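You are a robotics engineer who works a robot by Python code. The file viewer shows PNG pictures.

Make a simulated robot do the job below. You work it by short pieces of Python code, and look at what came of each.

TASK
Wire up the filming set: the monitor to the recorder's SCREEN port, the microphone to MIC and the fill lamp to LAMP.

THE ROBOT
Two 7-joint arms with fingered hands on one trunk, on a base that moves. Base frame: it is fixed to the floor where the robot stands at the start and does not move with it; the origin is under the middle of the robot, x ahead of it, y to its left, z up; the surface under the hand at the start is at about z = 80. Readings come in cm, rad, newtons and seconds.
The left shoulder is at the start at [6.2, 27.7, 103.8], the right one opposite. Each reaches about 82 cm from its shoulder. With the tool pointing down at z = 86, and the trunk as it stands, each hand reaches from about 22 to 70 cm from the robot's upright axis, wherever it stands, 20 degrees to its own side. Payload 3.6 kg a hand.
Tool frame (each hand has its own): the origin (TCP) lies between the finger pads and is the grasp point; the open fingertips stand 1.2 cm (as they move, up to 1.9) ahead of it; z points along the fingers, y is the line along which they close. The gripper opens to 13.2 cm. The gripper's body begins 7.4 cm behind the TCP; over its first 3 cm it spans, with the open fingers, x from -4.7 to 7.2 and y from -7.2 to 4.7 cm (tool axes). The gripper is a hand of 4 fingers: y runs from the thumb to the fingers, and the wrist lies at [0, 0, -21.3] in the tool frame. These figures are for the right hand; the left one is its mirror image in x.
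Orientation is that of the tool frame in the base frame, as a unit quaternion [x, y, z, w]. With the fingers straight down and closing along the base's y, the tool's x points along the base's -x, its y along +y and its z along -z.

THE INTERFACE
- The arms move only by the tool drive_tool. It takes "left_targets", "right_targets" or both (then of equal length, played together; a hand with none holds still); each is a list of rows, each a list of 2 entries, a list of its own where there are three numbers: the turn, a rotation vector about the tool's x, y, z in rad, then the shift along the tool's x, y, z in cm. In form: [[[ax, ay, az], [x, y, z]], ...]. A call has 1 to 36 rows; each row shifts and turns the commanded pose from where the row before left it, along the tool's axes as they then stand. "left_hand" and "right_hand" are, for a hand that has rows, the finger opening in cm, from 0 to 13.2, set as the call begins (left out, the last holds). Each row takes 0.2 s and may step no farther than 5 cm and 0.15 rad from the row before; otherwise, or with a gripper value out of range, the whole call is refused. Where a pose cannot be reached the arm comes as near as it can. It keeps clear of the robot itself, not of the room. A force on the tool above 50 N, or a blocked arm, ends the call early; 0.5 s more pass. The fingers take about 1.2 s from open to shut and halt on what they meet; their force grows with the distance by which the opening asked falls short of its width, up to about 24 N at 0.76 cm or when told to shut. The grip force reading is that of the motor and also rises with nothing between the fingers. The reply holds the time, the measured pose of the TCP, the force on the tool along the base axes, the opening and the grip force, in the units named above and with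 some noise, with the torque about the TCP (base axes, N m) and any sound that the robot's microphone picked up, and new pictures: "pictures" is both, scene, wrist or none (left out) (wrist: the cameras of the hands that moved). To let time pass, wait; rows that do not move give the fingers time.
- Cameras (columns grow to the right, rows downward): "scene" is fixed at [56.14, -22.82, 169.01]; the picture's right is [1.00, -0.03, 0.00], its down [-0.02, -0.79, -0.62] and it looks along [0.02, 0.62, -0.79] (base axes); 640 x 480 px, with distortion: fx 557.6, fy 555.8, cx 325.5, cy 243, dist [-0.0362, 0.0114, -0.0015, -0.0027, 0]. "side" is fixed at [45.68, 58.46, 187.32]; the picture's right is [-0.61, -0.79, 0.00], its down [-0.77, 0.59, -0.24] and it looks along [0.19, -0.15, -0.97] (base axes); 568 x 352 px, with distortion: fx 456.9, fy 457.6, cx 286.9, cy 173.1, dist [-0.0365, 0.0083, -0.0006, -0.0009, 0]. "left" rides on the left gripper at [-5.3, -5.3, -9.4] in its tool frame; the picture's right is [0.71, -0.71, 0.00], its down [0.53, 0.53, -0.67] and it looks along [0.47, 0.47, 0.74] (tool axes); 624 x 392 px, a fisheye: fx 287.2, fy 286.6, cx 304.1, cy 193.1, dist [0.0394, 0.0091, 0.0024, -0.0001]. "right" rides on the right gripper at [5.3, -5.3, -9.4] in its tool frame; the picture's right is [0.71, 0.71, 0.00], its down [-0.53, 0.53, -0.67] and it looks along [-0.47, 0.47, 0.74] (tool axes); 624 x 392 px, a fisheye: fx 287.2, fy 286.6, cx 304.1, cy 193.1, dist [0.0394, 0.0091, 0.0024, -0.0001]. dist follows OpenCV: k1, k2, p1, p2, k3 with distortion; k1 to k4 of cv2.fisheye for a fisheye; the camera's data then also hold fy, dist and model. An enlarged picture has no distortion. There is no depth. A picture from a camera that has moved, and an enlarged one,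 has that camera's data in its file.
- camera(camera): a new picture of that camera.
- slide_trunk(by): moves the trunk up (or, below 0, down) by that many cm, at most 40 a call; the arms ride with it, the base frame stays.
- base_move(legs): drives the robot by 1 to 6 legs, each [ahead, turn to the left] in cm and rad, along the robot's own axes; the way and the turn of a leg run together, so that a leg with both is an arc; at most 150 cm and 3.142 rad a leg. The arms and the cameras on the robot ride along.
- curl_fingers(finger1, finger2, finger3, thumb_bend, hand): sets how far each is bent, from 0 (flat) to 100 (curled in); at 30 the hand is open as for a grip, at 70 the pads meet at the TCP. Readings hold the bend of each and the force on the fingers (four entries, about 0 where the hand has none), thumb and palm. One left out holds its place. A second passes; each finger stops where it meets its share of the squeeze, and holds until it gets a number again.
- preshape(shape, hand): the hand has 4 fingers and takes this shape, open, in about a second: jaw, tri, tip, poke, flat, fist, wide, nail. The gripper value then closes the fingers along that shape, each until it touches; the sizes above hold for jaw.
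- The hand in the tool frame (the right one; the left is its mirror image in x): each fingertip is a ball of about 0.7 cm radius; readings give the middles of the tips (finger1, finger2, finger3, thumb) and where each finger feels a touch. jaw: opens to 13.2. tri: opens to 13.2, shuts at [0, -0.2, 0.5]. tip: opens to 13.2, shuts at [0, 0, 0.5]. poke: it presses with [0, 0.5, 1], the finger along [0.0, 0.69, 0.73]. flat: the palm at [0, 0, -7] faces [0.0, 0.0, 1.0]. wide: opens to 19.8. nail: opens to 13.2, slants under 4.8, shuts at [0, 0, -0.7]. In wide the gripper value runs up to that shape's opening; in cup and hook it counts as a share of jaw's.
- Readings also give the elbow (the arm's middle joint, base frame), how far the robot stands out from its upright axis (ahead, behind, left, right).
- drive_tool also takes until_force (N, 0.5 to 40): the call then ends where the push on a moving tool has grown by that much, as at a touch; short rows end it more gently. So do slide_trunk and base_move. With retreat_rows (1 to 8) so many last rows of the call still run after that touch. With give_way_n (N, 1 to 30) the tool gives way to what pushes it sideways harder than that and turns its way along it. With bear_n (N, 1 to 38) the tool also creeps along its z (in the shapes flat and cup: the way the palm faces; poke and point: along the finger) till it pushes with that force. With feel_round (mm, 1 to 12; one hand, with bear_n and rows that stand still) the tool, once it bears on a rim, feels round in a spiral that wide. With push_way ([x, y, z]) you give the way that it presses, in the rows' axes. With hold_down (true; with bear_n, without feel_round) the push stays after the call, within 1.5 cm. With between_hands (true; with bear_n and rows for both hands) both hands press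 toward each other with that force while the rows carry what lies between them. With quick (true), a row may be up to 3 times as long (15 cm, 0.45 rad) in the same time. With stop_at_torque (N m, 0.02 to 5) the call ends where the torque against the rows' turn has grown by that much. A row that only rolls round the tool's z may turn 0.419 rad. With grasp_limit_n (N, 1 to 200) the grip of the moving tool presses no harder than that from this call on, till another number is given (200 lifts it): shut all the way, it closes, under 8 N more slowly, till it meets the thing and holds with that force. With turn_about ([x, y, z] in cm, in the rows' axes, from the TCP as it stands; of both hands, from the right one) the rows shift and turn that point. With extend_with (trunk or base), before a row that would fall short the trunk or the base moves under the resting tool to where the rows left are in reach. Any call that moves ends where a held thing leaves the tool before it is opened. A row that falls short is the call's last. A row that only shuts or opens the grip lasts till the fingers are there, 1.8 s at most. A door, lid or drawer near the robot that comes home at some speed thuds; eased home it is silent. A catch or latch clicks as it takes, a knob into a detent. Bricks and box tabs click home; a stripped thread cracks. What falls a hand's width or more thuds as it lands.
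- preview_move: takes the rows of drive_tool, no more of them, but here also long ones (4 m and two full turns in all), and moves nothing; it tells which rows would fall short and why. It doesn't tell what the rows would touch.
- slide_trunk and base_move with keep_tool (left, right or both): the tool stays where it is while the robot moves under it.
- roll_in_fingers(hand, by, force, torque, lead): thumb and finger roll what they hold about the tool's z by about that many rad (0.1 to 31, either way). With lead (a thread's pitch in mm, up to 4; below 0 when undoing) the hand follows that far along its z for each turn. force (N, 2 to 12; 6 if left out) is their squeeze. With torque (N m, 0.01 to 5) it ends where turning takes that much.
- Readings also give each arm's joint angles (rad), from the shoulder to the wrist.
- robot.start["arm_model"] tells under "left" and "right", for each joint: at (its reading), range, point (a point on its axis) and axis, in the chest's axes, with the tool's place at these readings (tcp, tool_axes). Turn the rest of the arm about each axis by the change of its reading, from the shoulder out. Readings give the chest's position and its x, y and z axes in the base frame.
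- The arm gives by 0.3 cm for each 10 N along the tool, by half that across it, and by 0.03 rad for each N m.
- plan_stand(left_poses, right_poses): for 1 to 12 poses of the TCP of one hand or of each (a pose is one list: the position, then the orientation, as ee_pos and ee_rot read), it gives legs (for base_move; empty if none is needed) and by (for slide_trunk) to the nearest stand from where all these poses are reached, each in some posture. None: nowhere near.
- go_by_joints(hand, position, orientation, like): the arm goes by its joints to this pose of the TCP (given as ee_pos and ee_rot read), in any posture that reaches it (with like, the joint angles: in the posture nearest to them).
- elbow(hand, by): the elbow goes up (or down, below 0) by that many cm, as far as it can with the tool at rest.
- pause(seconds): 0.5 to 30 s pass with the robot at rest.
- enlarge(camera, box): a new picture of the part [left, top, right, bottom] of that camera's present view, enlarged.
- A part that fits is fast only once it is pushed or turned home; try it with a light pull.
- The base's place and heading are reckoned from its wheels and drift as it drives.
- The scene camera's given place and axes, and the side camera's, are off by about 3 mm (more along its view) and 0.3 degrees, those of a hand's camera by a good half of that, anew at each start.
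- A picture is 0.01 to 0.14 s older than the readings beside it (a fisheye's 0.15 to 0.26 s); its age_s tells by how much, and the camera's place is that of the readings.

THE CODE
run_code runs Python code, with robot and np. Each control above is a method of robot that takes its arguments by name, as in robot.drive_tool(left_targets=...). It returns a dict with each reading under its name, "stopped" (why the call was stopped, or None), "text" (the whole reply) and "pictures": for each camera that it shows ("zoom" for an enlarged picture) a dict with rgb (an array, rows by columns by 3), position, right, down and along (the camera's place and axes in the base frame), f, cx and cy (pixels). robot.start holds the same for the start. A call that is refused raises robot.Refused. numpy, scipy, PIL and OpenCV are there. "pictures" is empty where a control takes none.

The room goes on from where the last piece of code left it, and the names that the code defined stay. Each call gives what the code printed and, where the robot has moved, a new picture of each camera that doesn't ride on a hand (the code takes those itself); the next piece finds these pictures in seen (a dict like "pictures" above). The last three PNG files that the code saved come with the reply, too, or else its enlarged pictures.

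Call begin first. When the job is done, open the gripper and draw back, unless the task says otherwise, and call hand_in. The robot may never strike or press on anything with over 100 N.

Request:
begin()

```text
The code runs in /workdir/runs/start0.
t: 0.0
left_ee_pos: [33.13, 38.42, 105.75]
left_ee_rot: [0.0, 1.0, 0.0, 0.0]
left_contact_force: [-0.3, 0.1, 1.0]
left_ft_torque: [-0.02, 0.02, 0.03]
left_grip_width: 13.18
left_grasp_force: 0.1
left_shape: jaw
left_bend: [30.0, 30.0, 30.0, 30.0]
left_finger forces: [0.1, 0.0, 0.1, 0.1, 0.0, 0.1]
left_fingertips: [[-7.32, -0.01, 0.54], [0.01, 7.35, 0.46], [7.23, -0.01, 0.51], [0.01, -7.27, 0.55]]
left_joint angles: [1.494, 1.688, -0.684, 2.005, -1.009, 2.011, -0.702]
left_elbow: [14.62, 56.17, 113.42]
right_ee_pos: [41.84, 0.23, 115.33]
right_ee_rot: [0.001, 1.0, 0.001, -0.001]
right_contact_force: [0.0, -0.1, 0.3]
right_ft_torque: [0.04, 0.01, 0.01]
right_grip_width: 13.19
right_grasp_force: 0.1
right_shape: jaw
right_bend: [30.0, 30.0, 30.0, 30.0]
right_finger forces: [0.0, 0.1, 0.0, 0.0, 0.1, 0.0]
right_fingertips: [[7.19, -0.06, 0.48], [0.0, 7.22, 0.54], [-7.21, -0.04, 0.46], [0.01, -7.28, 0.49]]
right_joint angles: [2.258, 0.45, -1.124, 1.023, 2.035, -2.011, -0.332]
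right_elbow: [31.02, -22.84, 123.33]
trunk travel left (down, up): [-30.0, 37.6]
robot x, y, heading: [-0.07, -0.15, 0.001]
stands out: [49.9, 25.0, 63.1, 33.9]
chest position: [2.1, 0.01, 102.25]
chest axes: [[0.9954, -0.0001, -0.0962], [0.0001, 1.0, -0.0001], [0.0962, 0.0001, 0.9954]]
at 0 s; pictures: scene, side
```

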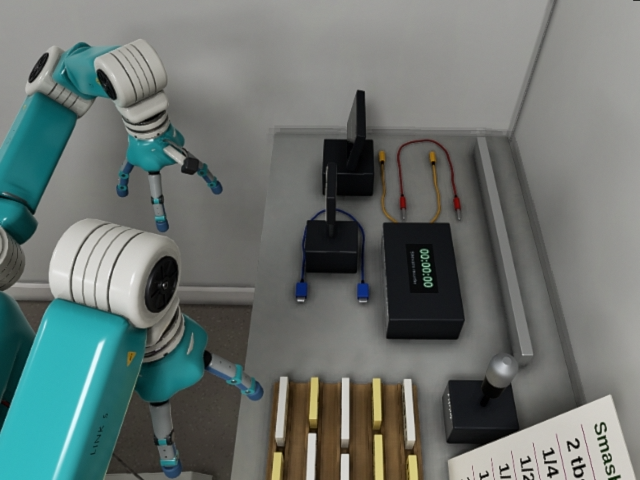

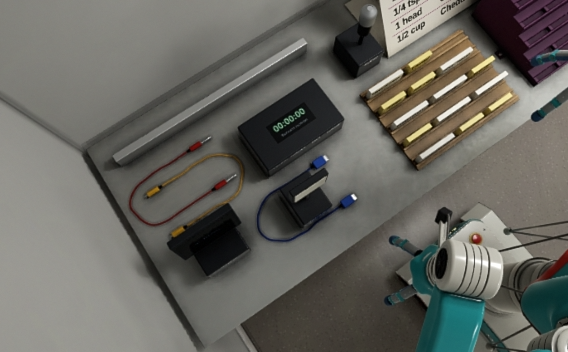

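```python
from PIL import Image
import cv2, json
print(robot.start.keys())
print(json.dumps(robot.start['arm_model'],default=str))
for k,v in robot.start['pictures'].items():
    print(k,{a:b for a,b in v.items() if a!='rgb'})
r=robot.enlarge(camera='scene',box=[280,80,500,245]); Image.fromarray(r['pictures']['zoom']['rgb']).save('a.png'); print(r['pictures']['zoom']['rgb'].shape,{a:b for a,b in r['pictures']['zoom'].items() if a!='rgb'})
r=robot.enlarge(camera='scene',box=[280,190,500,355]); Image.fromarray(r['pictures']['zoom']['rgb']).save('b.png')
r=robot.enlarge(camera='side',box=[110,60,400,290]); Image.fromarray(r['pictures']['zoom']['rgb']).save('c.png')
```

```text
dict_keys(['stopped', 'text', 't', 'left_ee_pos', 'left_ee_rot', 'left_contact_force', 'left_ft_torque', 'left_grip_width', 'left_grasp_force', 'left_shape', 'left_bend', 'left_finger forces', 'left_fingertips', 'left_joint angles', 'left_elbow', 'right_ee_pos', 'right_ee_rot', 'right_contact_force', 'right_ft_torque', 'right_grip_width', 'right_grasp_force', 'right_shape', 'right_bend', 'right_finger forces', 'right_fingertips', 'right_joint angles', 'right_elbow', 'trunk travel left (down, up)', 'robot x, y, heading', 'stands out', 'chest position', 'chest axes', 'pictures', 'arm_model'])
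{"left": {"at": [1.49348, 1.68721, -0.68452, 2.00486, -1.0081, 2.01149, -0.70127], "range": [[-1.15192, 2.96706], [-0.40143, 2.56563], [-2.56563, 2.56563], [0.03491, 2.51327], [-2.86234, 2.86234], [-2.00713, 2.00713], [-3.00197, 3.00197]], "point": [[1.9, 21.45, 0.14], [3.9, 27.71, 1.92], [5.6, 36.54, 4.51], [11.56, 56.2, 12.49], [17.85, 51.92, 18.46], [28.42, 38.39, 27.87], [28.94, 38.39, 22.4]], "axis": [[0.0003, -0.9553, -0.2956], [0.0765, -0.2947, 0.9525], [-0.1819, -0.9434, -0.2773], [0.7111, 0.0686, -0.6998], [-0.5397, 0.6911, -0.4807], [0.7605, 0.6451, 0.0736], [-0.0963, -0.0001, 0.9954]], "slides": [false, false, false, false, false, false, false], "tcp": [30.46, 38.39, 6.68], "tool_axes": [[-0.9954, 0.0, -0.0963], [0.0, 1.0, 0.0001], [0.0963, 0.0001, -0.9954]]}, "right": {"at": [2.25793, 0.4496, -1.12364, 1.02241, 2.03418, -2.01097, -0.33091], "range": [[-1.15192, 2.96706], [-0.40143, 2.56563], [-2.56563, 2.56563], [0.03491, 2.51327], [-2.86234, 2.86234], [-2.00713, 2.00713], [-3.00197, 3.00197]], "point": [[1.9, -21.46, 0.14], [3.45, -27.3, 3.28], [10.6, -26.89, 9.31], [26.79, -23.11, 23.77], [31.28, -16.61, 29.34], [36.23, 0.14, 38.2], [36.76, 0.14, 32.73]], "axis": [[-0.0002, -0.9554, 0.2955], [0.6349, -0.2284, -0.7381], [0.7639, 0.043, 0.6439], [-0.6224, -0.2145, 0.7528], [0.2527, 0.8551, 0.4527], [0.9409, -0.3263, 0.091], [0.0963, 0.0001, -0.9954]], "slides": [false, false, false, false, false, false, false], "tcp": [38.28, 0.14, 17.01], "tool_axes": [[-0.9953, 0.0014, -0.0963], [0.0014, 1.0, 0.0002], [0.0963, 0.0001, -0.9954]]}}
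scene {'position': array([ 56.14, -22.82, 169.01]), 'right': array([ 0.9995, -0.0317,  0.    ]), 'down': array([-0.0249, -0.7862, -0.6175]), 'along': array([ 0.0196,  0.6172, -0.7866]), 'f': 557.6, 'cx': 325.5, 'cy': 243.0, 'fy': 555.8, 'dist': array([-0.0362,  0.0114, -0.0015, -0.0027,  0.    ]), 'model': 'radial', 'age_s': 0.083}
right {'position': array([ 36.52,  -5.25, 124.6 ]), 'right': array([-0.7057,  0.7086,  0.0011]), 'down': array([0.5281, 0.5249, 0.6676]), 'along': array([ 0.4725,  0.4716, -0.7446]), 'f': 287.2, 'cx': 304.1, 'cy': 193.1, 'fy': 286.6, 'dist': array([ 0.0394,  0.0091,  0.0024, -0.0001]), 'model': 'fisheye', 'age_s': 0.235}
left {'position': array([ 38.5 ,  33.  , 115.13]), 'right': array([-0.7063, -0.7079, -0.0009]), 'down': array([-0.5273,  0.5252,  0.668 ]), 'along': array([-0.4724,  0.4723, -0.7442]), 'f': 287.2, 'cx': 304.1, 'cy': 193.1, 'fy': 286.6, 'dist': array([ 0.0394,  0.0091,  0.0024, -0.0001]), 'model': 'fisheye', 'age_s': 0.239}
side {'position': array([ 45.68,  58.46, 187.32]), 'right': array([-0.61  , -0.7924,  0.    ]), 'down': array([-0.769 ,  0.5919, -0.2413]), 'along': array([ 0.1912, -0.1472, -0.9705]), 'f': 456.9, 'cx': 286.9, 'cy': 173.1, 'fy': 457.6, 'dist': array([-0.0365,  0.0083, -0.0006, -0.0009,  0.    ]), 'model': 'radial', 'age_s': 0.084}
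(480, 640, 3) {'position': array([ 56.14, -22.82, 169.01]), 'right': array([ 0.9995, -0.0317,  0.    ]), 'down': array([-0.0249, -0.7862, -0.6175]), 'along': array([ 0.0196,  0.6172, -0.7866]), 'f': 1606.8, 'cx': 131.7, 'cy': 474.0, 'age_s': 0.083}
at 0 s; pictures: a.png, b.png, c.png
```

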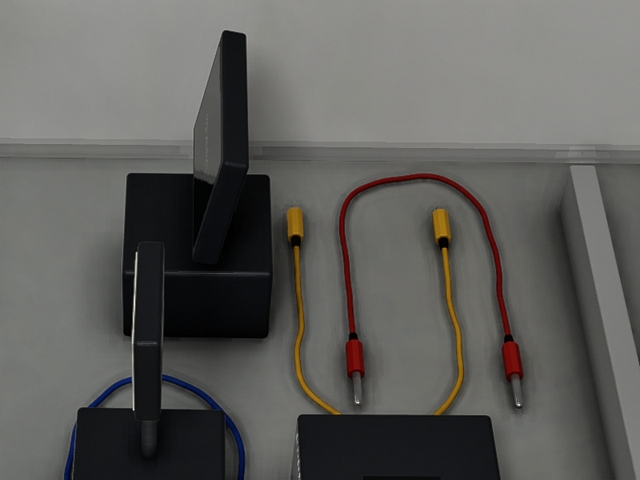

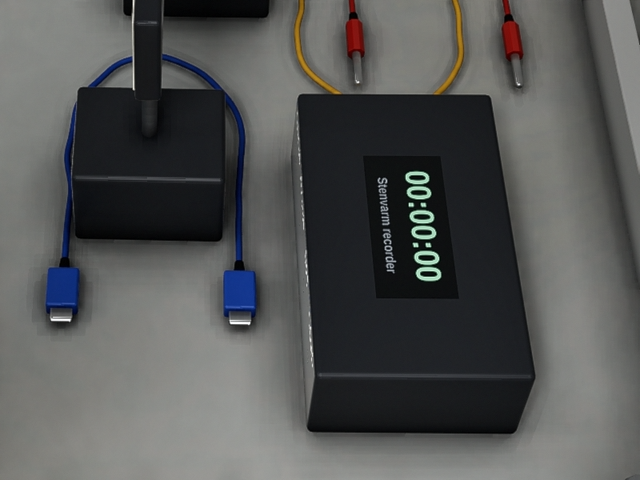

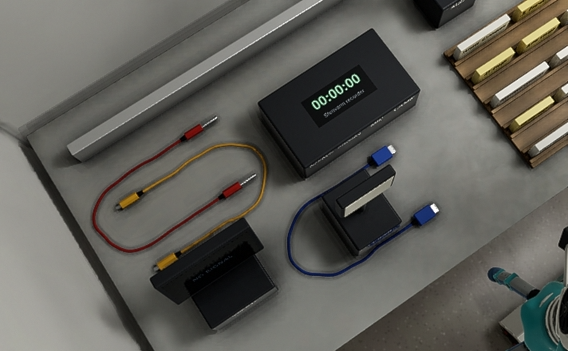

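```python
from scipy.spatial.transform import Rotation as R
np.set_printoptions(precision=3,suppress=True,linewidth=160)
def ray(p,u,v):
    fy=p.get('fy',p['f'])
    K=np.array([[p['f'],0,p['cx']],[0,fy,p['cy']],[0,0,1.]])
    pt=np.array([[[u,v]]],float)
    if p.get('model')=='fisheye':
        n=cv2.fisheye.undistortPoints(pt,K,np.array(p['dist'],float))[0,0]
    elif p.get('model')=='radial':
        n=cv2.undistortPoints(pt,K,np.array(p['dist'],float))[0,0]
    else: n=np.array([(u-p['cx'])/p['f'],(v-p['cy'])/fy])
    d=n[0]*np.array(p['right'])+n[1]*np.array(p['down'])+np.array(p['along'])
    return np.array(p['position'],float),d/np.linalg.norm(d)
def onplane(p,u,v,val,ax=2):
    o,d=ray(p,u,v); return o+d*(val-o[ax])/d[ax]
def tri(*obs):
    A=np.zeros((3,3));b=np.zeros(3);rs=[]
    for p,u,v in obs:
        o,d=ray(p,u,v);M=np.eye(3)-np.outer(d,d);A+=M;b+=M@o;rs.append((o,d))
    X=np.linalg.solve(A,b)
    return X,[round(float(np.linalg.norm(np.cross(X-o,d))),2) for o,d in rs]
def proj(p,X):
    X=np.atleast_2d(np.array(X,float))-np.array(p['position'])
    c=np.stack([X@np.array(p['right']),X@np.array(p['down']),X@np.array(p['along'])],1)
    fy=p.get('fy',p['f'])
    K=np.array([[p['f'],0,p['cx']],[0,fy,p['cy']],[0,0,1.]])
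    if p.get('model')=='fisheye':
        return cv2.fisheye.projectPoints(c.reshape(-1,1,3),np.zeros(3),np.zeros(3),K,np.array(p['dist'],float))[0].reshape(-1,2)
    if p.get('model')=='radial':
        return cv2.projectPoints(c.reshape(-1,1,3),np.zeros(3),np.zeros(3),K,np.array(p['dist'],float))[0].reshape(-1,2)
    return np.stack([p['f']*c[:,0]/c[:,2]+p['cx'],fy*c[:,1]/c[:,2]+p['cy']],1)
def save(p,name,scale=1,gamma=1):
    im=p['rgb'] if isinstance(p,dict) else p
    if gamma!=1: im=(255*(im/255.)**gamma).astype(np.uint8)
    im=Image.fromarray(im)
    if scale!=1: im=im.resize((int(im.width*scale),int(im.height*scale)),Image.LANCZOS)
    im.save(name)
def zoom(cam,box,name=None,gamma=1,scale=1):
    p=robot.enlarge(camera=cam,box=[int(b) for b in box])['pictures']['zoom']
    if name: save(p,name,scale,gamma)
    return p
def cam(c,name=None,gamma=1,scale=1):
    p=robot.camera(camera=c)['pictures'][c]
    if name: save(p,name,scale,gamma)
    return p
S0=robot.start['pictures']['scene'];D0=robot.start['pictures']['side']
save(robot.start['pictures']['left'],'a.png',1.5);save(robot.start['pictures']['right'],'b.png',1.5)
print('blue L',tri((S0,301,292),(D0,349,200)))
print('blue R',tri((S0,363,292),(D0,319,162)))
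print('red L',tri((S0,403,203),(D0,221,184)))
print('red R',tri((S0,457,203),(D0,195,146)))
print('yel L',tri((S0,382,157),(D0,177,232)))
print('yel R',tri((S0,432,157),(D0,153,192)))
print('rec',tri((S0,388,319),(D0,344,119)),tri((S0,464,320),(D0,313,79)),tri((S0,383,223),(D0,267,166)),tri((S0,450,223),(D0,237,127)))
print('mic',tri((S0,504,368),(D0,368,15)))
```

```text
blue L (array([52.923, 34.695, 80.846]), [0.44, 0.44])
blue R (array([64.601, 34.449, 80.61 ]), [0.44, 0.44])
red L (array([74.648, 56.443, 80.971]), [0.53, 0.53])
red R (array([86.168, 55.944, 81.105]), [0.51, 0.51])
yel L (array([71.67 , 71.327, 80.454]), [0.48, 0.48])
yel R (array([82.993, 70.45 , 80.911]), [0.55, 0.55])
rec (array([67.93 , 24.755, 86.972]), [0.31, 0.31]) (array([80.589, 24.114, 86.852]), [0.55, 0.55]) (array([69.404, 45.848, 87.294]), [0.04, 0.04]) (array([81.872, 45.677, 86.801]), [0.53, 0.53])
mic (array([80.916,  9.314, 99.307]), [0.53, 0.53])
at 0 s; pictures: a.png, b.png
```

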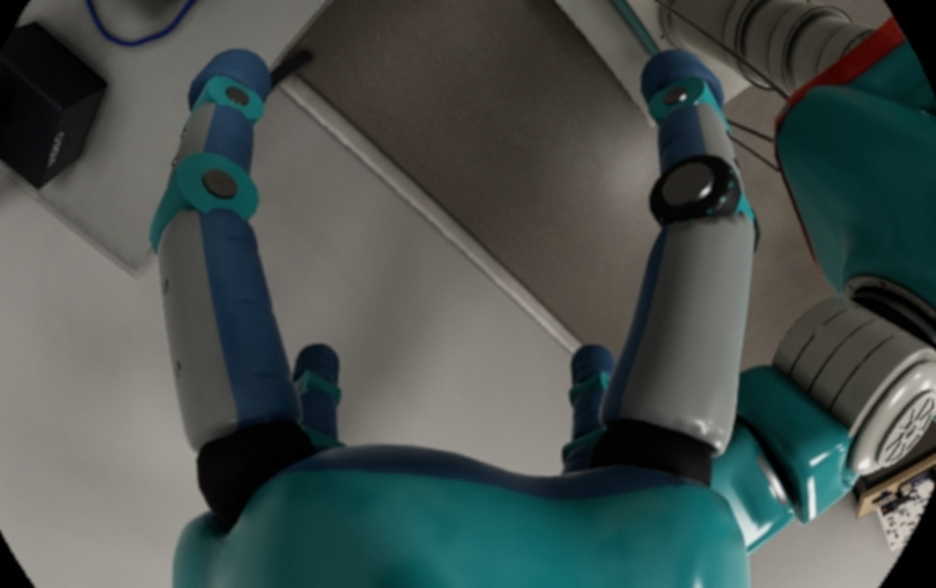

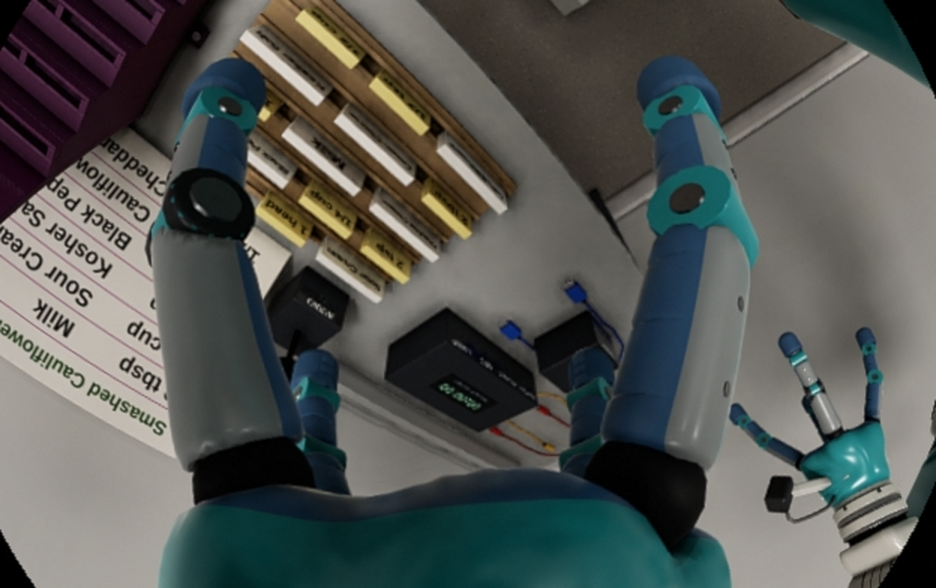

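```python
z1=zoom('right',[250,180,420,300],'a.png',0.6,1.5)
z2=zoom('right',[160,165,260,245],'b.png',0.6,1.5)
z3=zoom('left',[0,0,160,140],'c.png',0.6,1.5)
print({a:b for a,b in z1.items() if a!='rgb'},z1['rgb'].shape)
```

```text
{'position': array([ 36.52,  -5.25, 124.6 ]), 'right': array([-0.706,  0.709,  0.001]), 'down': array([0.528, 0.525, 0.668]), 'along': array([ 0.472,  0.472, -0.745]), 'f': 973.3, 'cx': 192.9, 'cy': 136.1, 'age_s': 0.235} (624, 624, 3)
at 0 s; pictures: a.png, b.png, c.png
```

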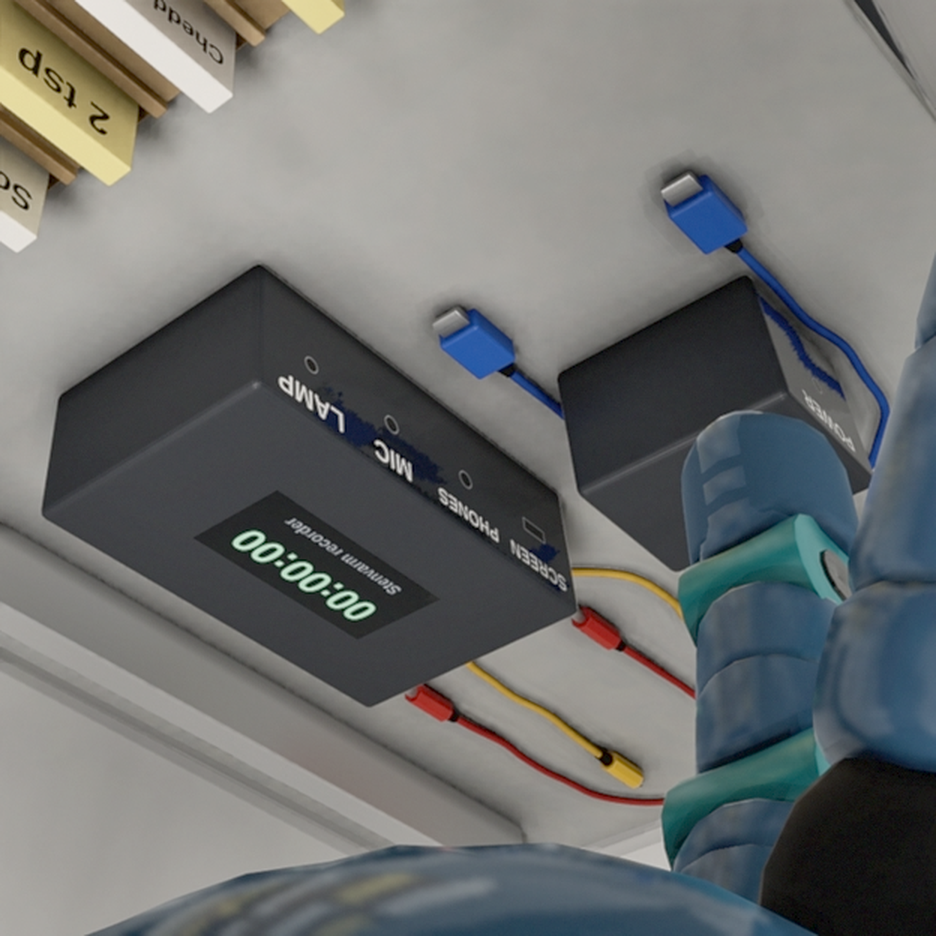

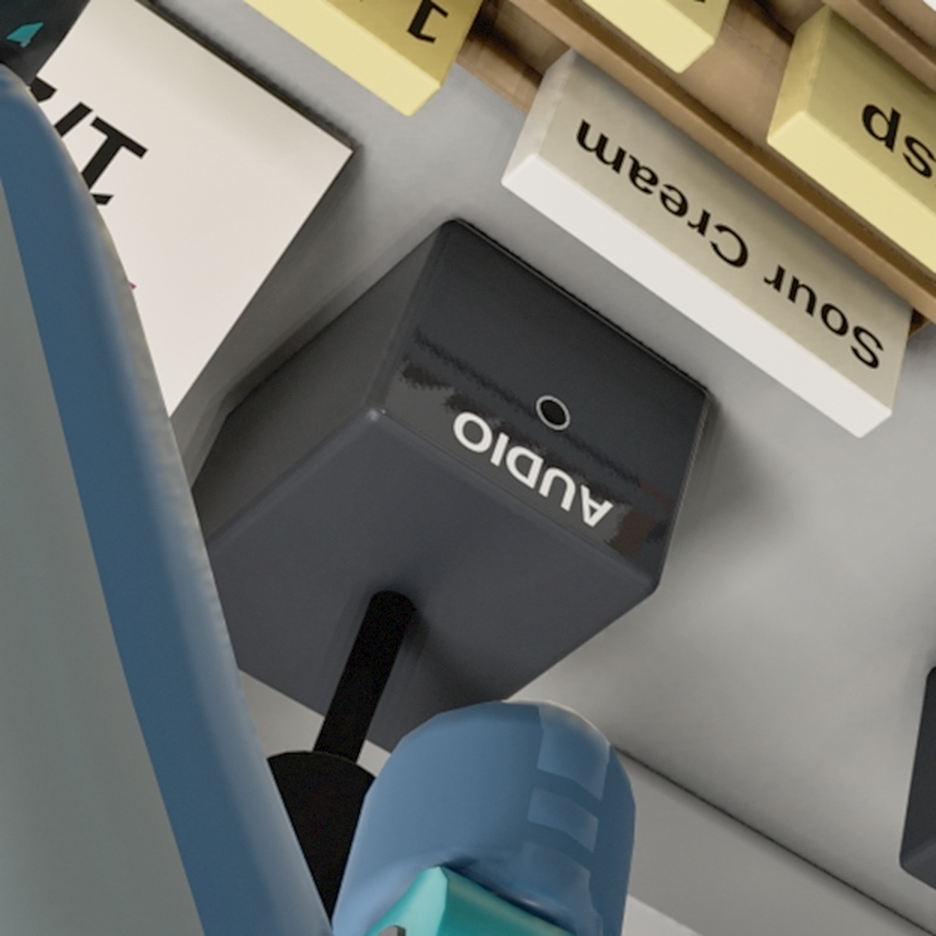

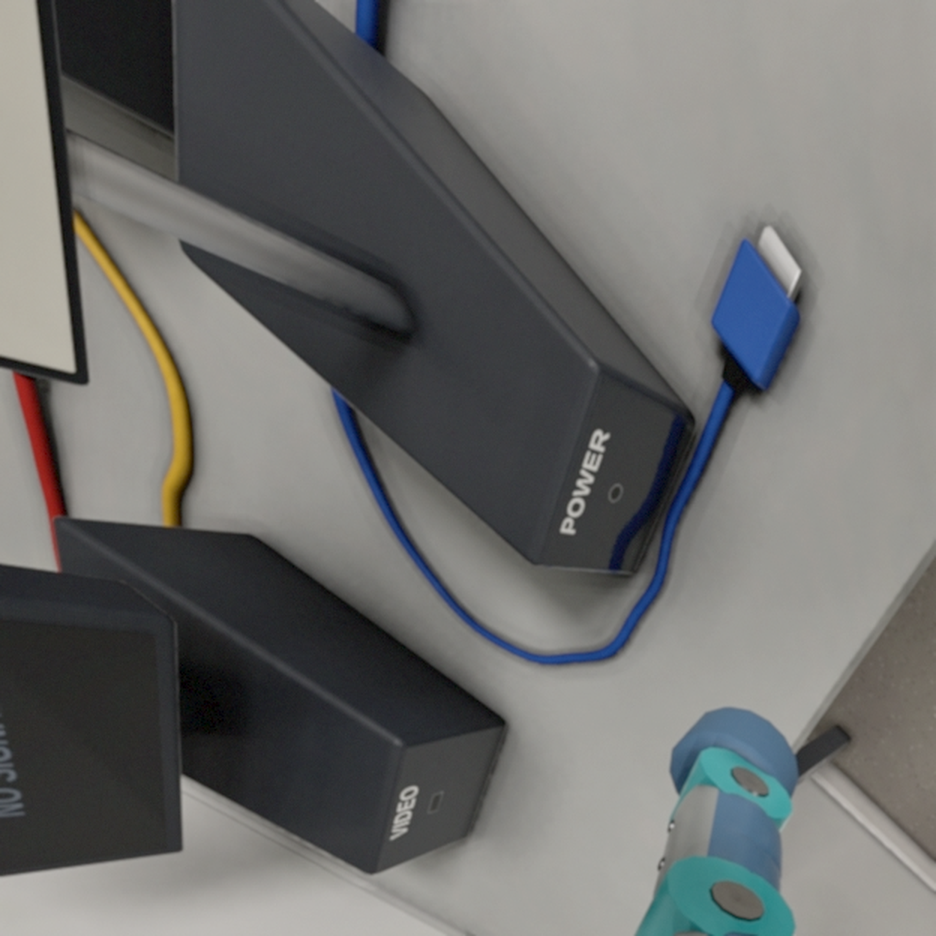

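```python
def Z(p,u,v,s=1.5): return (p,(u+0.5)/s-0.5,(v+0.5)/s-0.5)
# rough: recorder corners (top front) 
print('rec top front right(-y)',tri(Z(z1,258,384),(S0,388,319),(D0,344,119)))
print('rec top back right',tri(Z(z1,44,514),(S0,464,320),(D0,313,79)))
print('rec top front left',tri(Z(z1,576,607),(S0,383,223),(D0,267,166)))
print('rec top back left',tri(Z(z1,371,706),(S0,450,223),(D0,237,127)))
print('rec bottom front right',tri(Z(z1,260,264),(S0,386,338)))
for n,(u,v) in dict(LAMP=(311,365),MIC=(391,424),PH=(465,479),SCR=(534,530)).items():
    print(n,onplane(*Z(z1,u,v),68.7,0))
print('mic',tri(Z(z2,374,414),(S0,450,428)),tri(Z(z2,657,588),(S0,447,380)),tri(Z(z2,455,220),(S0,445,443)))
print('audio',onplane(*Z(z2,553,412),76,0))
print('lamp',tri(Z(z3,596,365),(S0,306,251)),tri(Z(z3,537,563),(S0,307,221)),tri(Z(z3,693,418),(S0,306,272)))
print('monitor',tri(Z(z3,402,743),(S0,322,172)),tri(Z(z3,375,871),(S0,323,139)),tri(Z(z3,504,723),(S0,323,194)))
for n,(u,v) in dict(tl=(271,129),tr=(512,132),bl=(232,479)).items(): print(n,onplane(S0,u,v,80))
zoom('side',[330,150,568,352],'a.png',0.8,1.5)
zoom('right',[300,0,500,130],'b.png',0.8,1.2)
zoom('left',[330,0,624,200],'c.png',0.8,1.2)
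```

```text
rec top front right(-y) (array([68.002, 24.668, 86.812]), [0.2, 0.32, 0.35])
rec top back right (array([80.655, 24.038, 86.725]), [0.16, 0.55, 0.57])
rec top front left (array([69.342, 45.973, 86.805]), [0.35, 0.23, 0.28])
rec top back left (array([81.876, 45.708, 86.682]), [0.08, 0.57, 0.5])
rec bottom front right (array([68.644, 25.159, 79.294]), [0.15, 0.15])
LAMP [68.7   28.135 83.086]
MIC [68.7   33.127 83.386]
PH [68.7   38.057 83.708]
SCR [68.7   42.957 84.01 ]
mic (array([75.604,  5.523, 87.149]), [0.15, 0.15]) (array([76.554, 13.387, 86.55 ]), [0.21, 0.21]) (array([76.131,  5.651, 79.872]), [0.17, 0.17])
audio [76.     9.253 83.81 ]
lamp (array([54.305, 39.914, 86.35 ]), [0.34, 0.34]) (array([54.679, 47.543, 86.113]), [0.22, 0.22]) (array([54.169, 39.827, 79.85 ]), [0.24, 0.24])
monitor (array([58.048, 60.645, 86.314]), [0.29, 0.29]) (array([58.629, 71.157, 86.187]), [0.26, 0.26]) (array([58.22 , 61.025, 79.345]), [0.18, 0.18])
tl [46.306 82.605 80.   ]
tr [104.703  79.86   80.   ]
bl [42.644  1.395 80.   ]
at 0 s; pictures: a.png, b.png, c.png
```

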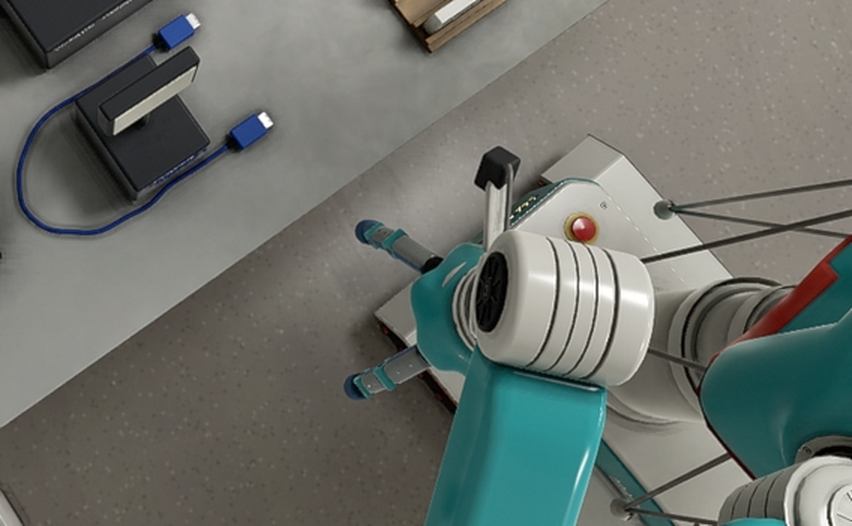

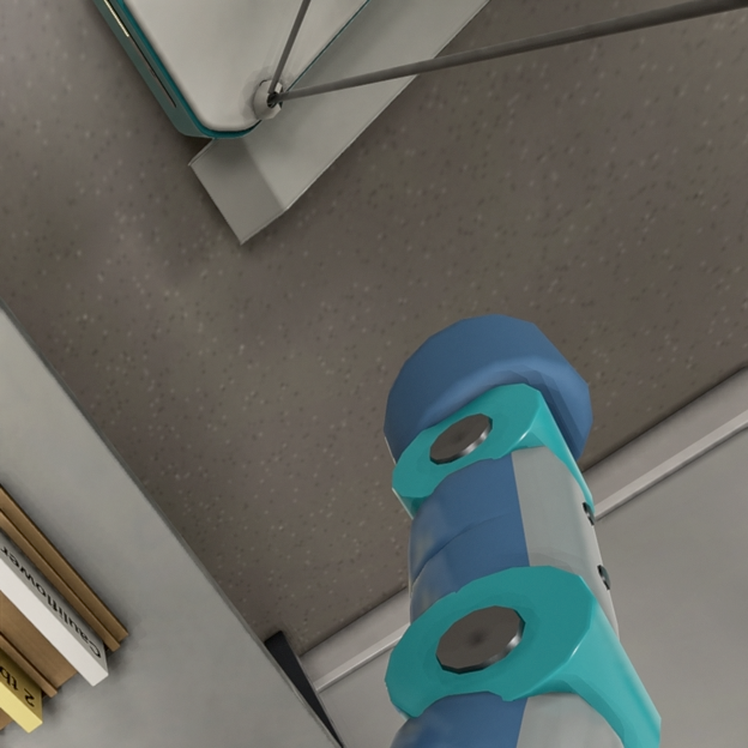

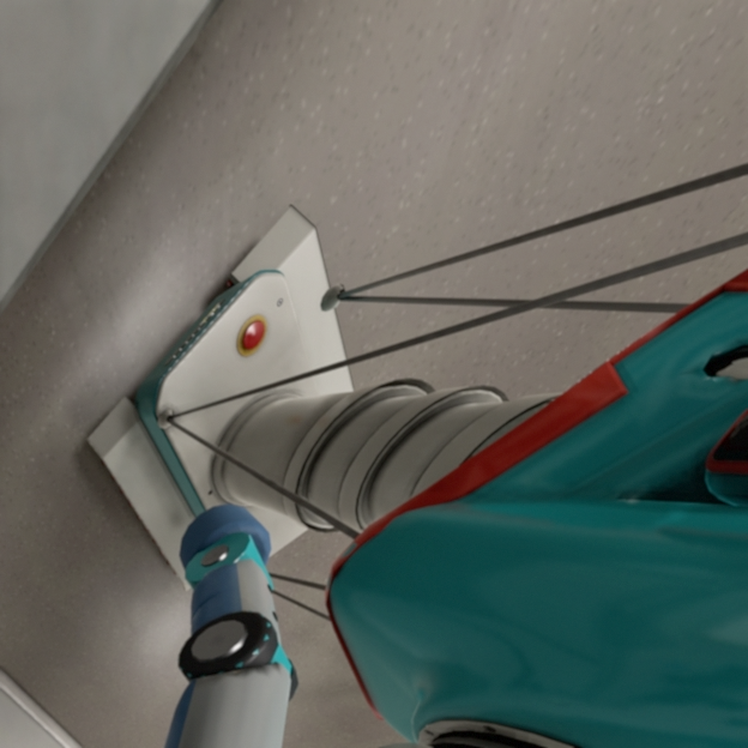

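```python
LAST={'r':robot.start}
def rd():
    r=robot.camera(camera='side'); LAST['r']=r; return r
def pose(h,r=None):
    r=r or LAST['r']; return np.array(r[h+'_ee_pos'],float),R.from_quat(r[h+'_ee_rot'])
def show(r,h):
    LAST['r']=r
    p,q=pose(h,r)
    print(f"t={r['t']} {h} pos",p,'z',q.apply([0,0,1]),'y',q.apply([0,1,0]),'F',r[h+'_contact_force'],'w',r[h+'_grip_width'],'g',r[h+'_grasp_force'],'elb',r[h+'_elbow'],'stop',r['stopped'])
r=robot.preshape(shape='tip',hand='right');print(r['text'])
zoom('scene',[60,260,340,480],'a.png',0.8)
r=robot.preshape(shape='tri',hand='right');print(r['right_fingertips'],r['right_bend'])
r=robot.drive_tool(right_targets=[[[0,0,0],[0,0,0]]],right_hand=1.5);print(r['right_fingertips'],r['right_bend'],r['right_grip_width'])
zoom('scene',[60,260,340,480],'b.png',0.8)
r=robot.preshape(shape='nail',hand='right');print(r['right_fingertips'],r['right_bend'])
r=robot.drive_tool(right_targets=[[[0,0,0],[0,0,0]]],right_hand=2);print(r['right_fingertips'],r['right_bend'],r['right_grip_width'])
c=cam('right','c.png',0.8,1.5)
```

```text
t: 0.9
left_ee_pos: [33.12, 38.43, 105.7]
left_ee_rot: [0.0, 1.0, 0.0, -0.001]
left_contact_force: [-0.7, -0.1, 0.7]
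left_ft_torque: [-0.05, 0.02, 0.01]
left_grip_width: 13.18
left_grasp_force: 0.1
left_shape: jaw
left_bend: [30.0, 30.0, 30.0, 30.0]
left_finger forces: [0.0, 0.0, 0.1, 0.1, 0.1, 0.0]
left_fingertips: [[-7.32, -0.01, 0.54], [0.01, 7.35, 0.46], [7.23, -0.01, 0.51], [0.01, -7.27, 0.55]]
left_joint angles: [1.492, 1.688, -0.684, 2.005, -1.009, 2.011, -0.702]
left_elbow: [14.62, 56.17, 113.42]
right_ee_pos: [41.96, 0.27, 115.31]
right_ee_rot: [0.001, 1.0, 0.001, -0.002]
right_contact_force: [1.1, -0.5, -0.3]
right_ft_torque: [-0.04, 0.03, -0.02]
right_grip_width: 13.2
right_grasp_force: 0.1
right_shape: tip
right_bend: [5.0, 30.0, 5.0, 24.0]
right_finger forces: [0.0, 0.0, 0.0, 0.1, 0.1, 0.1]
right_fingertips: [[9.63, 0.04, -0.85], [0.0, 7.22, 0.54], [-9.61, -0.05, -0.86], [0.01, -7.28, 0.49]]
right_joint angles: [2.257, 0.45, -1.124, 1.025, 2.035, -2.011, -0.33]
right_elbow: [31.22, -23.0, 123.33]
trunk travel left (down, up): [-30.0, 37.6]
robot x, y, heading: [-0.07, -0.15, 0.001]
stands out: [52.5, 25.0, 63.1, 33.9]
chest position: [2.1, 0.01, 102.25]
chest axes: [[0.9954, -0.0001, -0.0962], [0.0001, 1.0, -0.0001], [0.0962, 0.0001, 0.9954]]
[[6.9, -0.01, 0.75], [0.0, 7.22, 0.54], [-6.98, -0.04, 0.8], [0.01, -7.28, 0.49]] [30.0, 30.0, 30.0, 26.0]
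[[1.4, -0.01, 0.52], [0.0, 1.38, 0.46], [-1.42, -0.02, 0.51], [0.03, -1.45, 0.48]] [66.0, 66.0, 66.0, 65.0] 1.54
[[9.0, 0.05, -0.37], [0.0, 7.12, 0.65], [-9.02, -0.03, -0.4], [-0.03, -7.11, 0.62]] [12.0, 31.0, 12.0, 32.0]
[[9.58, -0.02, -0.91], [0.07, 1.69, -0.69], [-9.61, 0.0, -0.86], [-0.02, -1.74, -0.66]] [6.0, 70.0, 6.0, 57.0] 2.04
at 9 s; pictures: scene, side, a.png, b.png, c.png
```

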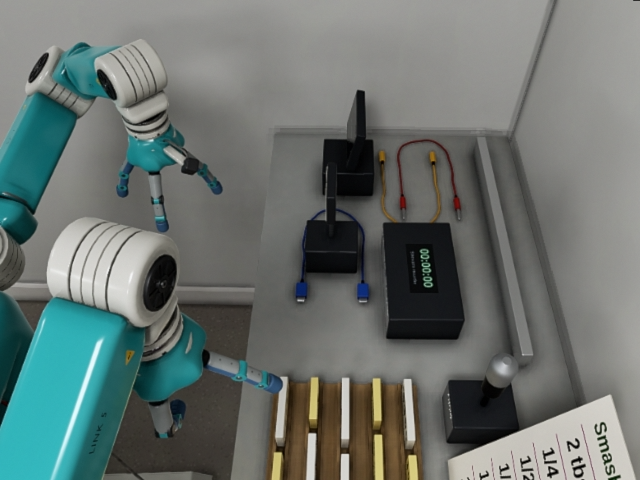

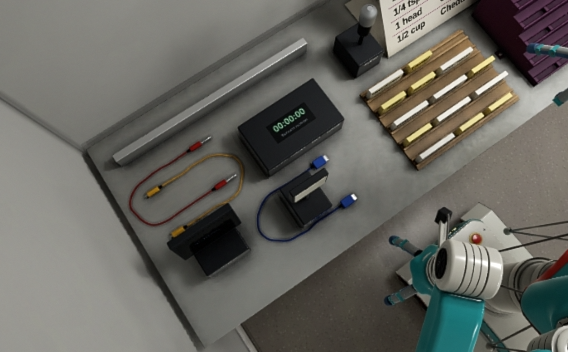

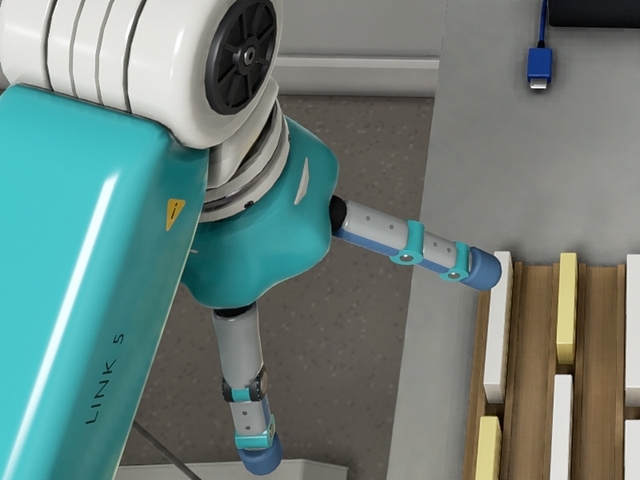

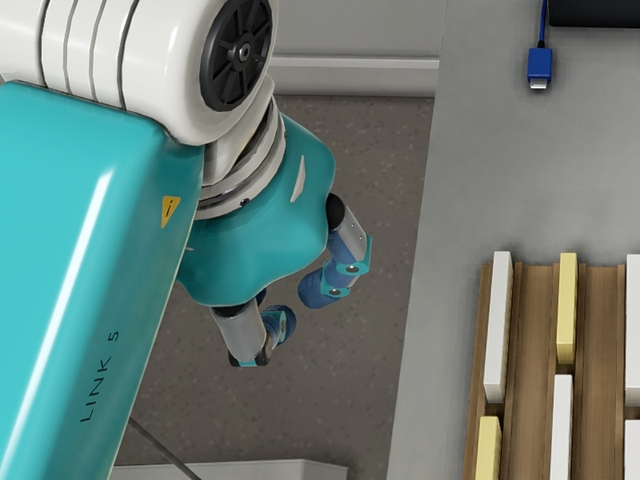

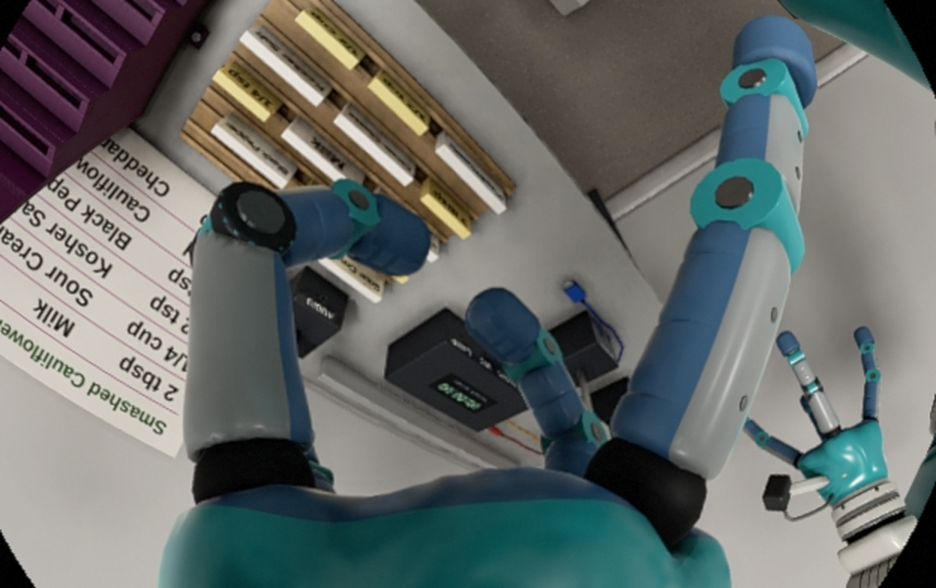

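```python
r=robot.preshape(shape='tip',hand='right')
def ft(r,h='right'): print(r[h+'_shape'],r[h+'_fingertips'],r[h+'_bend'],r[h+'_grip_width'],r[h+'_finger forces'],r[h+'_grasp_force'])
for w in [4,2,1]:
    r=robot.drive_tool(right_targets=[[[0,0,0],[0,0,0]]],right_hand=w);ft(r)
cam('right','a.png',0.8,1.5)
r=robot.drive_tool(right_targets=[[[0,0,0],[0,0,0]]],right_hand=6);ft(r)
for b in [0,15,45,60,80,90,100]:
    r=robot.curl_fingers(finger1=b,hand='right');print(b);ft(r)
cam('right','b.png',0.8,1.5)
r=robot.curl_fingers(finger3=100,hand='right');ft(r)
r=robot.curl_fingers(finger3=100,hand='right');ft(r)
cam('right','c.png',0.8,1.5)
```

```text
tip [[9.68, 0.03, -1.0], [-0.03, 2.53, 0.51], [-9.55, -0.01, -1.02], [0.05, -2.58, 0.52]] [6.0, 59.0, 6.0, 58.0] 3.98 [0.0, 0.0, 0.0, 0.0, 0.0, 0.0] 0.2
tip [[9.4, 0.12, -0.63], [-0.06, 1.46, 0.48], [-9.27, -0.03, -0.59], [0.03, -1.59, 0.54]] [8.0, 65.0, 8.0, 65.0] 1.64 [0.0, 0.0, 0.1, 0.0, 0.0, 0.0] 0.0
tip [[9.23, -0.01, -0.6], [-0.05, 0.63, 0.2], [-9.13, -0.03, -0.62], [0.02, -0.93, 0.34]] [9.0, 71.0, 9.0, 67.0] 0.97 [0.0, 0.0, 0.1, 0.0, 0.1, 0.1] 0.1
tip [[9.49, 0.05, -0.77], [-0.01, 3.79, 0.57], [-9.55, 0.05, -0.82], [-0.01, -3.62, 0.65]] [6.0, 52.0, 6.0, 52.0] 5.88 [0.1, 0.1, 0.1, 0.1, 0.1, 0.0] 0.2
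0
fingers [[9.98, 0.07, -1.29], [-0.01, 3.79, 0.57], [-9.55, 0.05, -0.82], [-0.01, -3.62, 0.65]] [0.0, 52.0, 6.0, 52.0] 9.25 [0.1, 0.0, 0.0, 0.0, 0.0, 0.0] 0.0
15
fingers [[8.75, -0.02, -0.27], [-0.01, 3.79, 0.57], [-9.55, 0.05, -0.82], [-0.01, -3.62, 0.65]] [15.0, 52.0, 6.0, 52.0] 8.1 [0.0, 0.1, 0.1, 0.0, 0.0, 0.0] 0.0
45
fingers [[6.04, -0.06, 0.69], [-0.01, 3.79, 0.57], [-9.43, 0.01, -0.86], [-0.01, -3.62, 0.65]] [38.0, 52.0, 6.0, 52.0] 5.52 [0.1, 0.0, 0.0, 0.1, 0.1, 0.0] 0.1
60
fingers [[2.65, -0.06, 0.64], [-0.01, 3.79, 0.57], [-9.43, 0.01, -0.86], [-0.01, -3.62, 0.65]] [58.0, 52.0, 6.0, 52.0] 3.0 [0.0, 0.0, 0.0, 0.1, 0.0, 0.0] 0.0
80
fingers [[-0.51, -0.04, -0.57], [-0.01, 3.79, 0.57], [-9.43, 0.01, -0.86], [0.0, -3.76, 0.58]] [79.0, 52.0, 6.0, 52.0] 2.39 [0.1, 0.1, 0.0, 0.1, 0.0, 0.0] 0.1
90
fingers [[-1.46, 0.0, -2.14], [-0.01, 3.79, 0.57], [-9.43, 0.01, -0.86], [0.0, -3.76, 0.58]] [89.0, 52.0, 5.0, 52.0] 3.24 [0.1, 0.0, 0.1, 0.0, 0.0, 0.0] 0.0
100
fingers [[-1.67, -0.07, -3.79], [-0.01, 3.79, 0.57], [-9.43, 0.01, -0.86], [0.0, -3.76, 0.58]] [99.0, 52.0, 5.0, 52.0] 4.44 [0.0, 0.0, 0.0, 0.0, 0.0, 0.1] 0.1
fingers [[-1.73, 0.03, -3.88], [-0.01, 3.79, 0.57], [-5.09, 0.05, 1.23], [0.0, -3.76, 0.58]] [100.0, 52.0, 42.0, 52.0] 4.51 [0.0, 0.0, 0.0, 0.0, 0.0, 0.0] 0.1
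fingers [[-1.73, 0.03, -3.88], [-0.01, 3.79, 0.57], [0.05, -0.05, -0.08], [0.0, -3.65, 0.56]] [100.0, 52.0, 75.0, 52.0] 4.45 [0.0, 0.0, 0.1, 0.0, 0.0, 0.0] 0.1
at 26 s; pictures: scene, side, a.png, b.png, c.png
```

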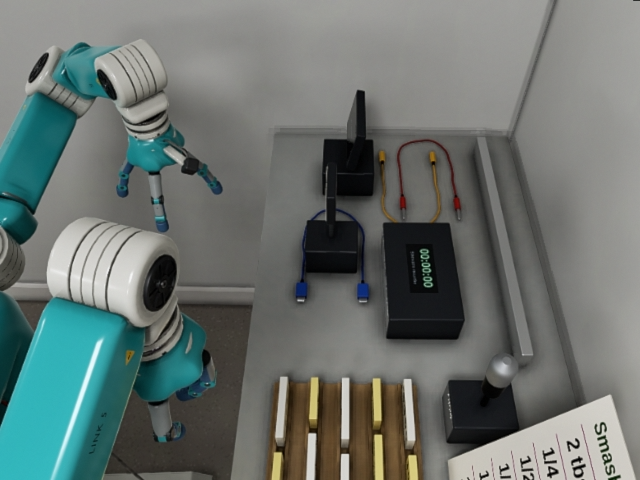

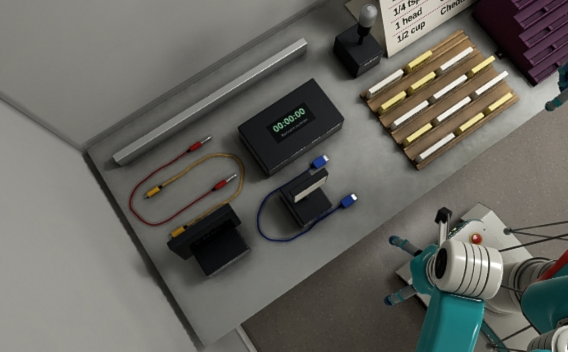

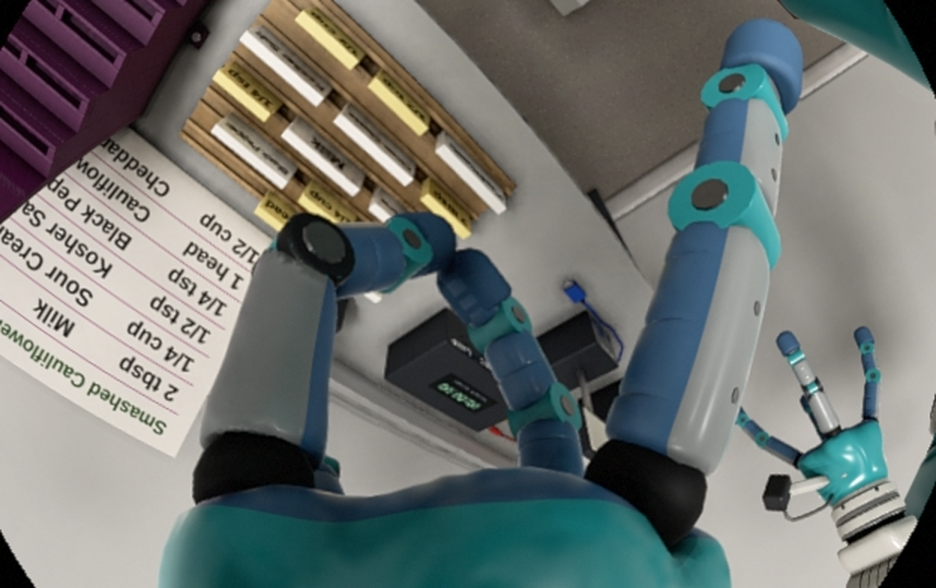

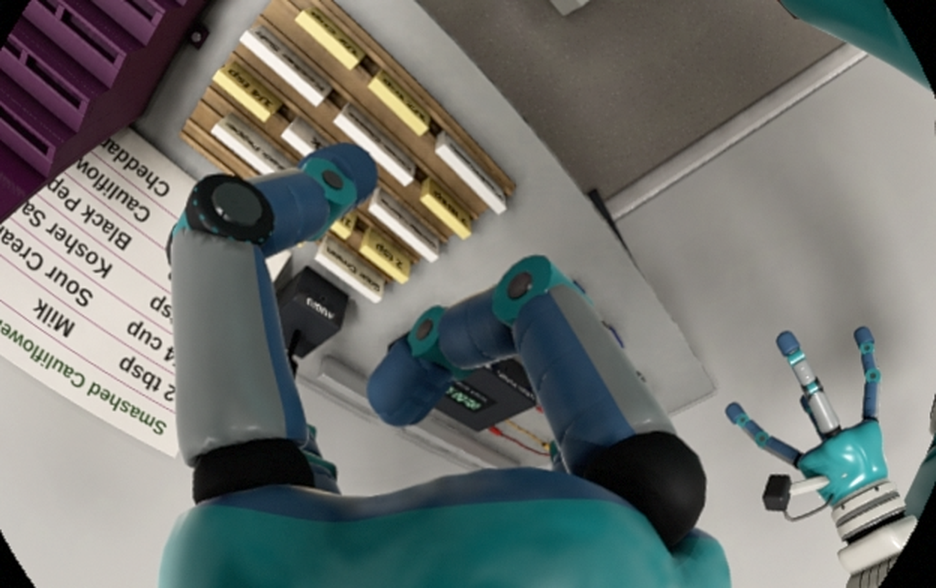

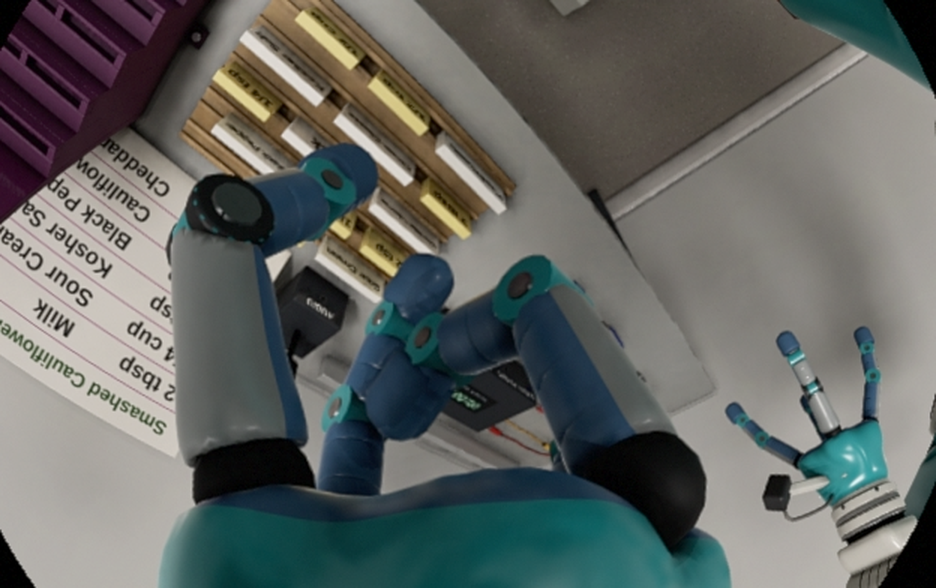

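```python
r=robot.curl_fingers(finger3=100,hand='right');ft(r)
r=robot.curl_fingers(finger3=100,hand='right');ft(r)
r=robot.curl_fingers(finger2=62,thumb_bend=62,hand='right');ft(r)
r=robot.camera(camera='right');c=r['pictures']['right'];save(c,'a.png',1.5,0.8)
def totool(p,r,h):
    P,Q=pose(h,r); q=dict(p); Qi=Q.inv()
    q['position']=Qi.apply(np.array(p['position'])-P)
    for k in('right','down','along'): q[k]=Qi.apply(p[k])
    return q
ct=totool(c,r,'right');print({a:b for a,b in ct.items() if a!='rgb'})
for n,(u,v) in dict(PIP100=(520,285),DIP100=(427,328),PIP5=(735,190),DIP5=(750,77),PIP30=(686,198),DIP30=(671,105)).items():
    print(n,onplane(*Z(ct,u,v),-0.85,1))
for n,(u,v) in dict(thPIP52=(237,208),thDIP52=(333,180),thPIP68=(322,241),thDIP68=(413,240)).items():
    print(n,onplane(*Z(ct,u,v),0.9,0))
print(proj(ct,[[-1.7,0,-3.85],[0,0,0]])*1.5)
zoom('scene',[110,300,250,440],'b.png',0.8)
zoom('right',[200,80,420,320],'c.png',0.8,1.4)
```

```text
fingers [[-1.57, -0.01, -3.95], [-0.01, 3.79, 0.57], [1.27, 0.08, -1.67], [0.0, -3.65, 0.56]] [100.0, 52.0, 87.0, 52.0] 4.55 [0.0, 0.1, 0.0, 0.0, 0.0, 0.1] 0.1
fingers [[-1.78, -0.02, -4.1], [-0.01, 3.79, 0.57], [1.18, 0.05, -2.17], [0.02, -3.74, 0.61]] [100.0, 52.0, 89.0, 39.0] 4.67 [0.0, 0.0, 0.1, 0.0, 0.1, 0.1] 0.1
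fingers [[-1.71, -0.03, -4.2], [0.02, 2.04, 0.48], [1.24, 0.04, -2.14], [-0.04, -1.63, 0.19]] [100.0, 62.0, 89.0, 63.0] 3.5 [0.1, 0.0, 0.1, 0.0, 0.1, 0.1] 0.2
Traceback (most recent call last):
  File "code7", line 11, in <module>
    ct=totool(c,r,'right');print({a:b for a,b in ct.items() if a!='rgb'})
  File "code7", line 7, in totool
    P,Q=pose(h,r); q=dict(p); Qi=Q.inv()
        ~~~~^^^^^
  File "code5", line 6, in pose
    r=r or LAST['r']; return np.array(r[h+'_ee_pos'],float),R.from_quat(r[h+'_ee_rot'])
                                      ~^^^^^^^^^^^^^
KeyError: 'right_ee_pos'
at 29 s; pictures: scene, side, a.png
```

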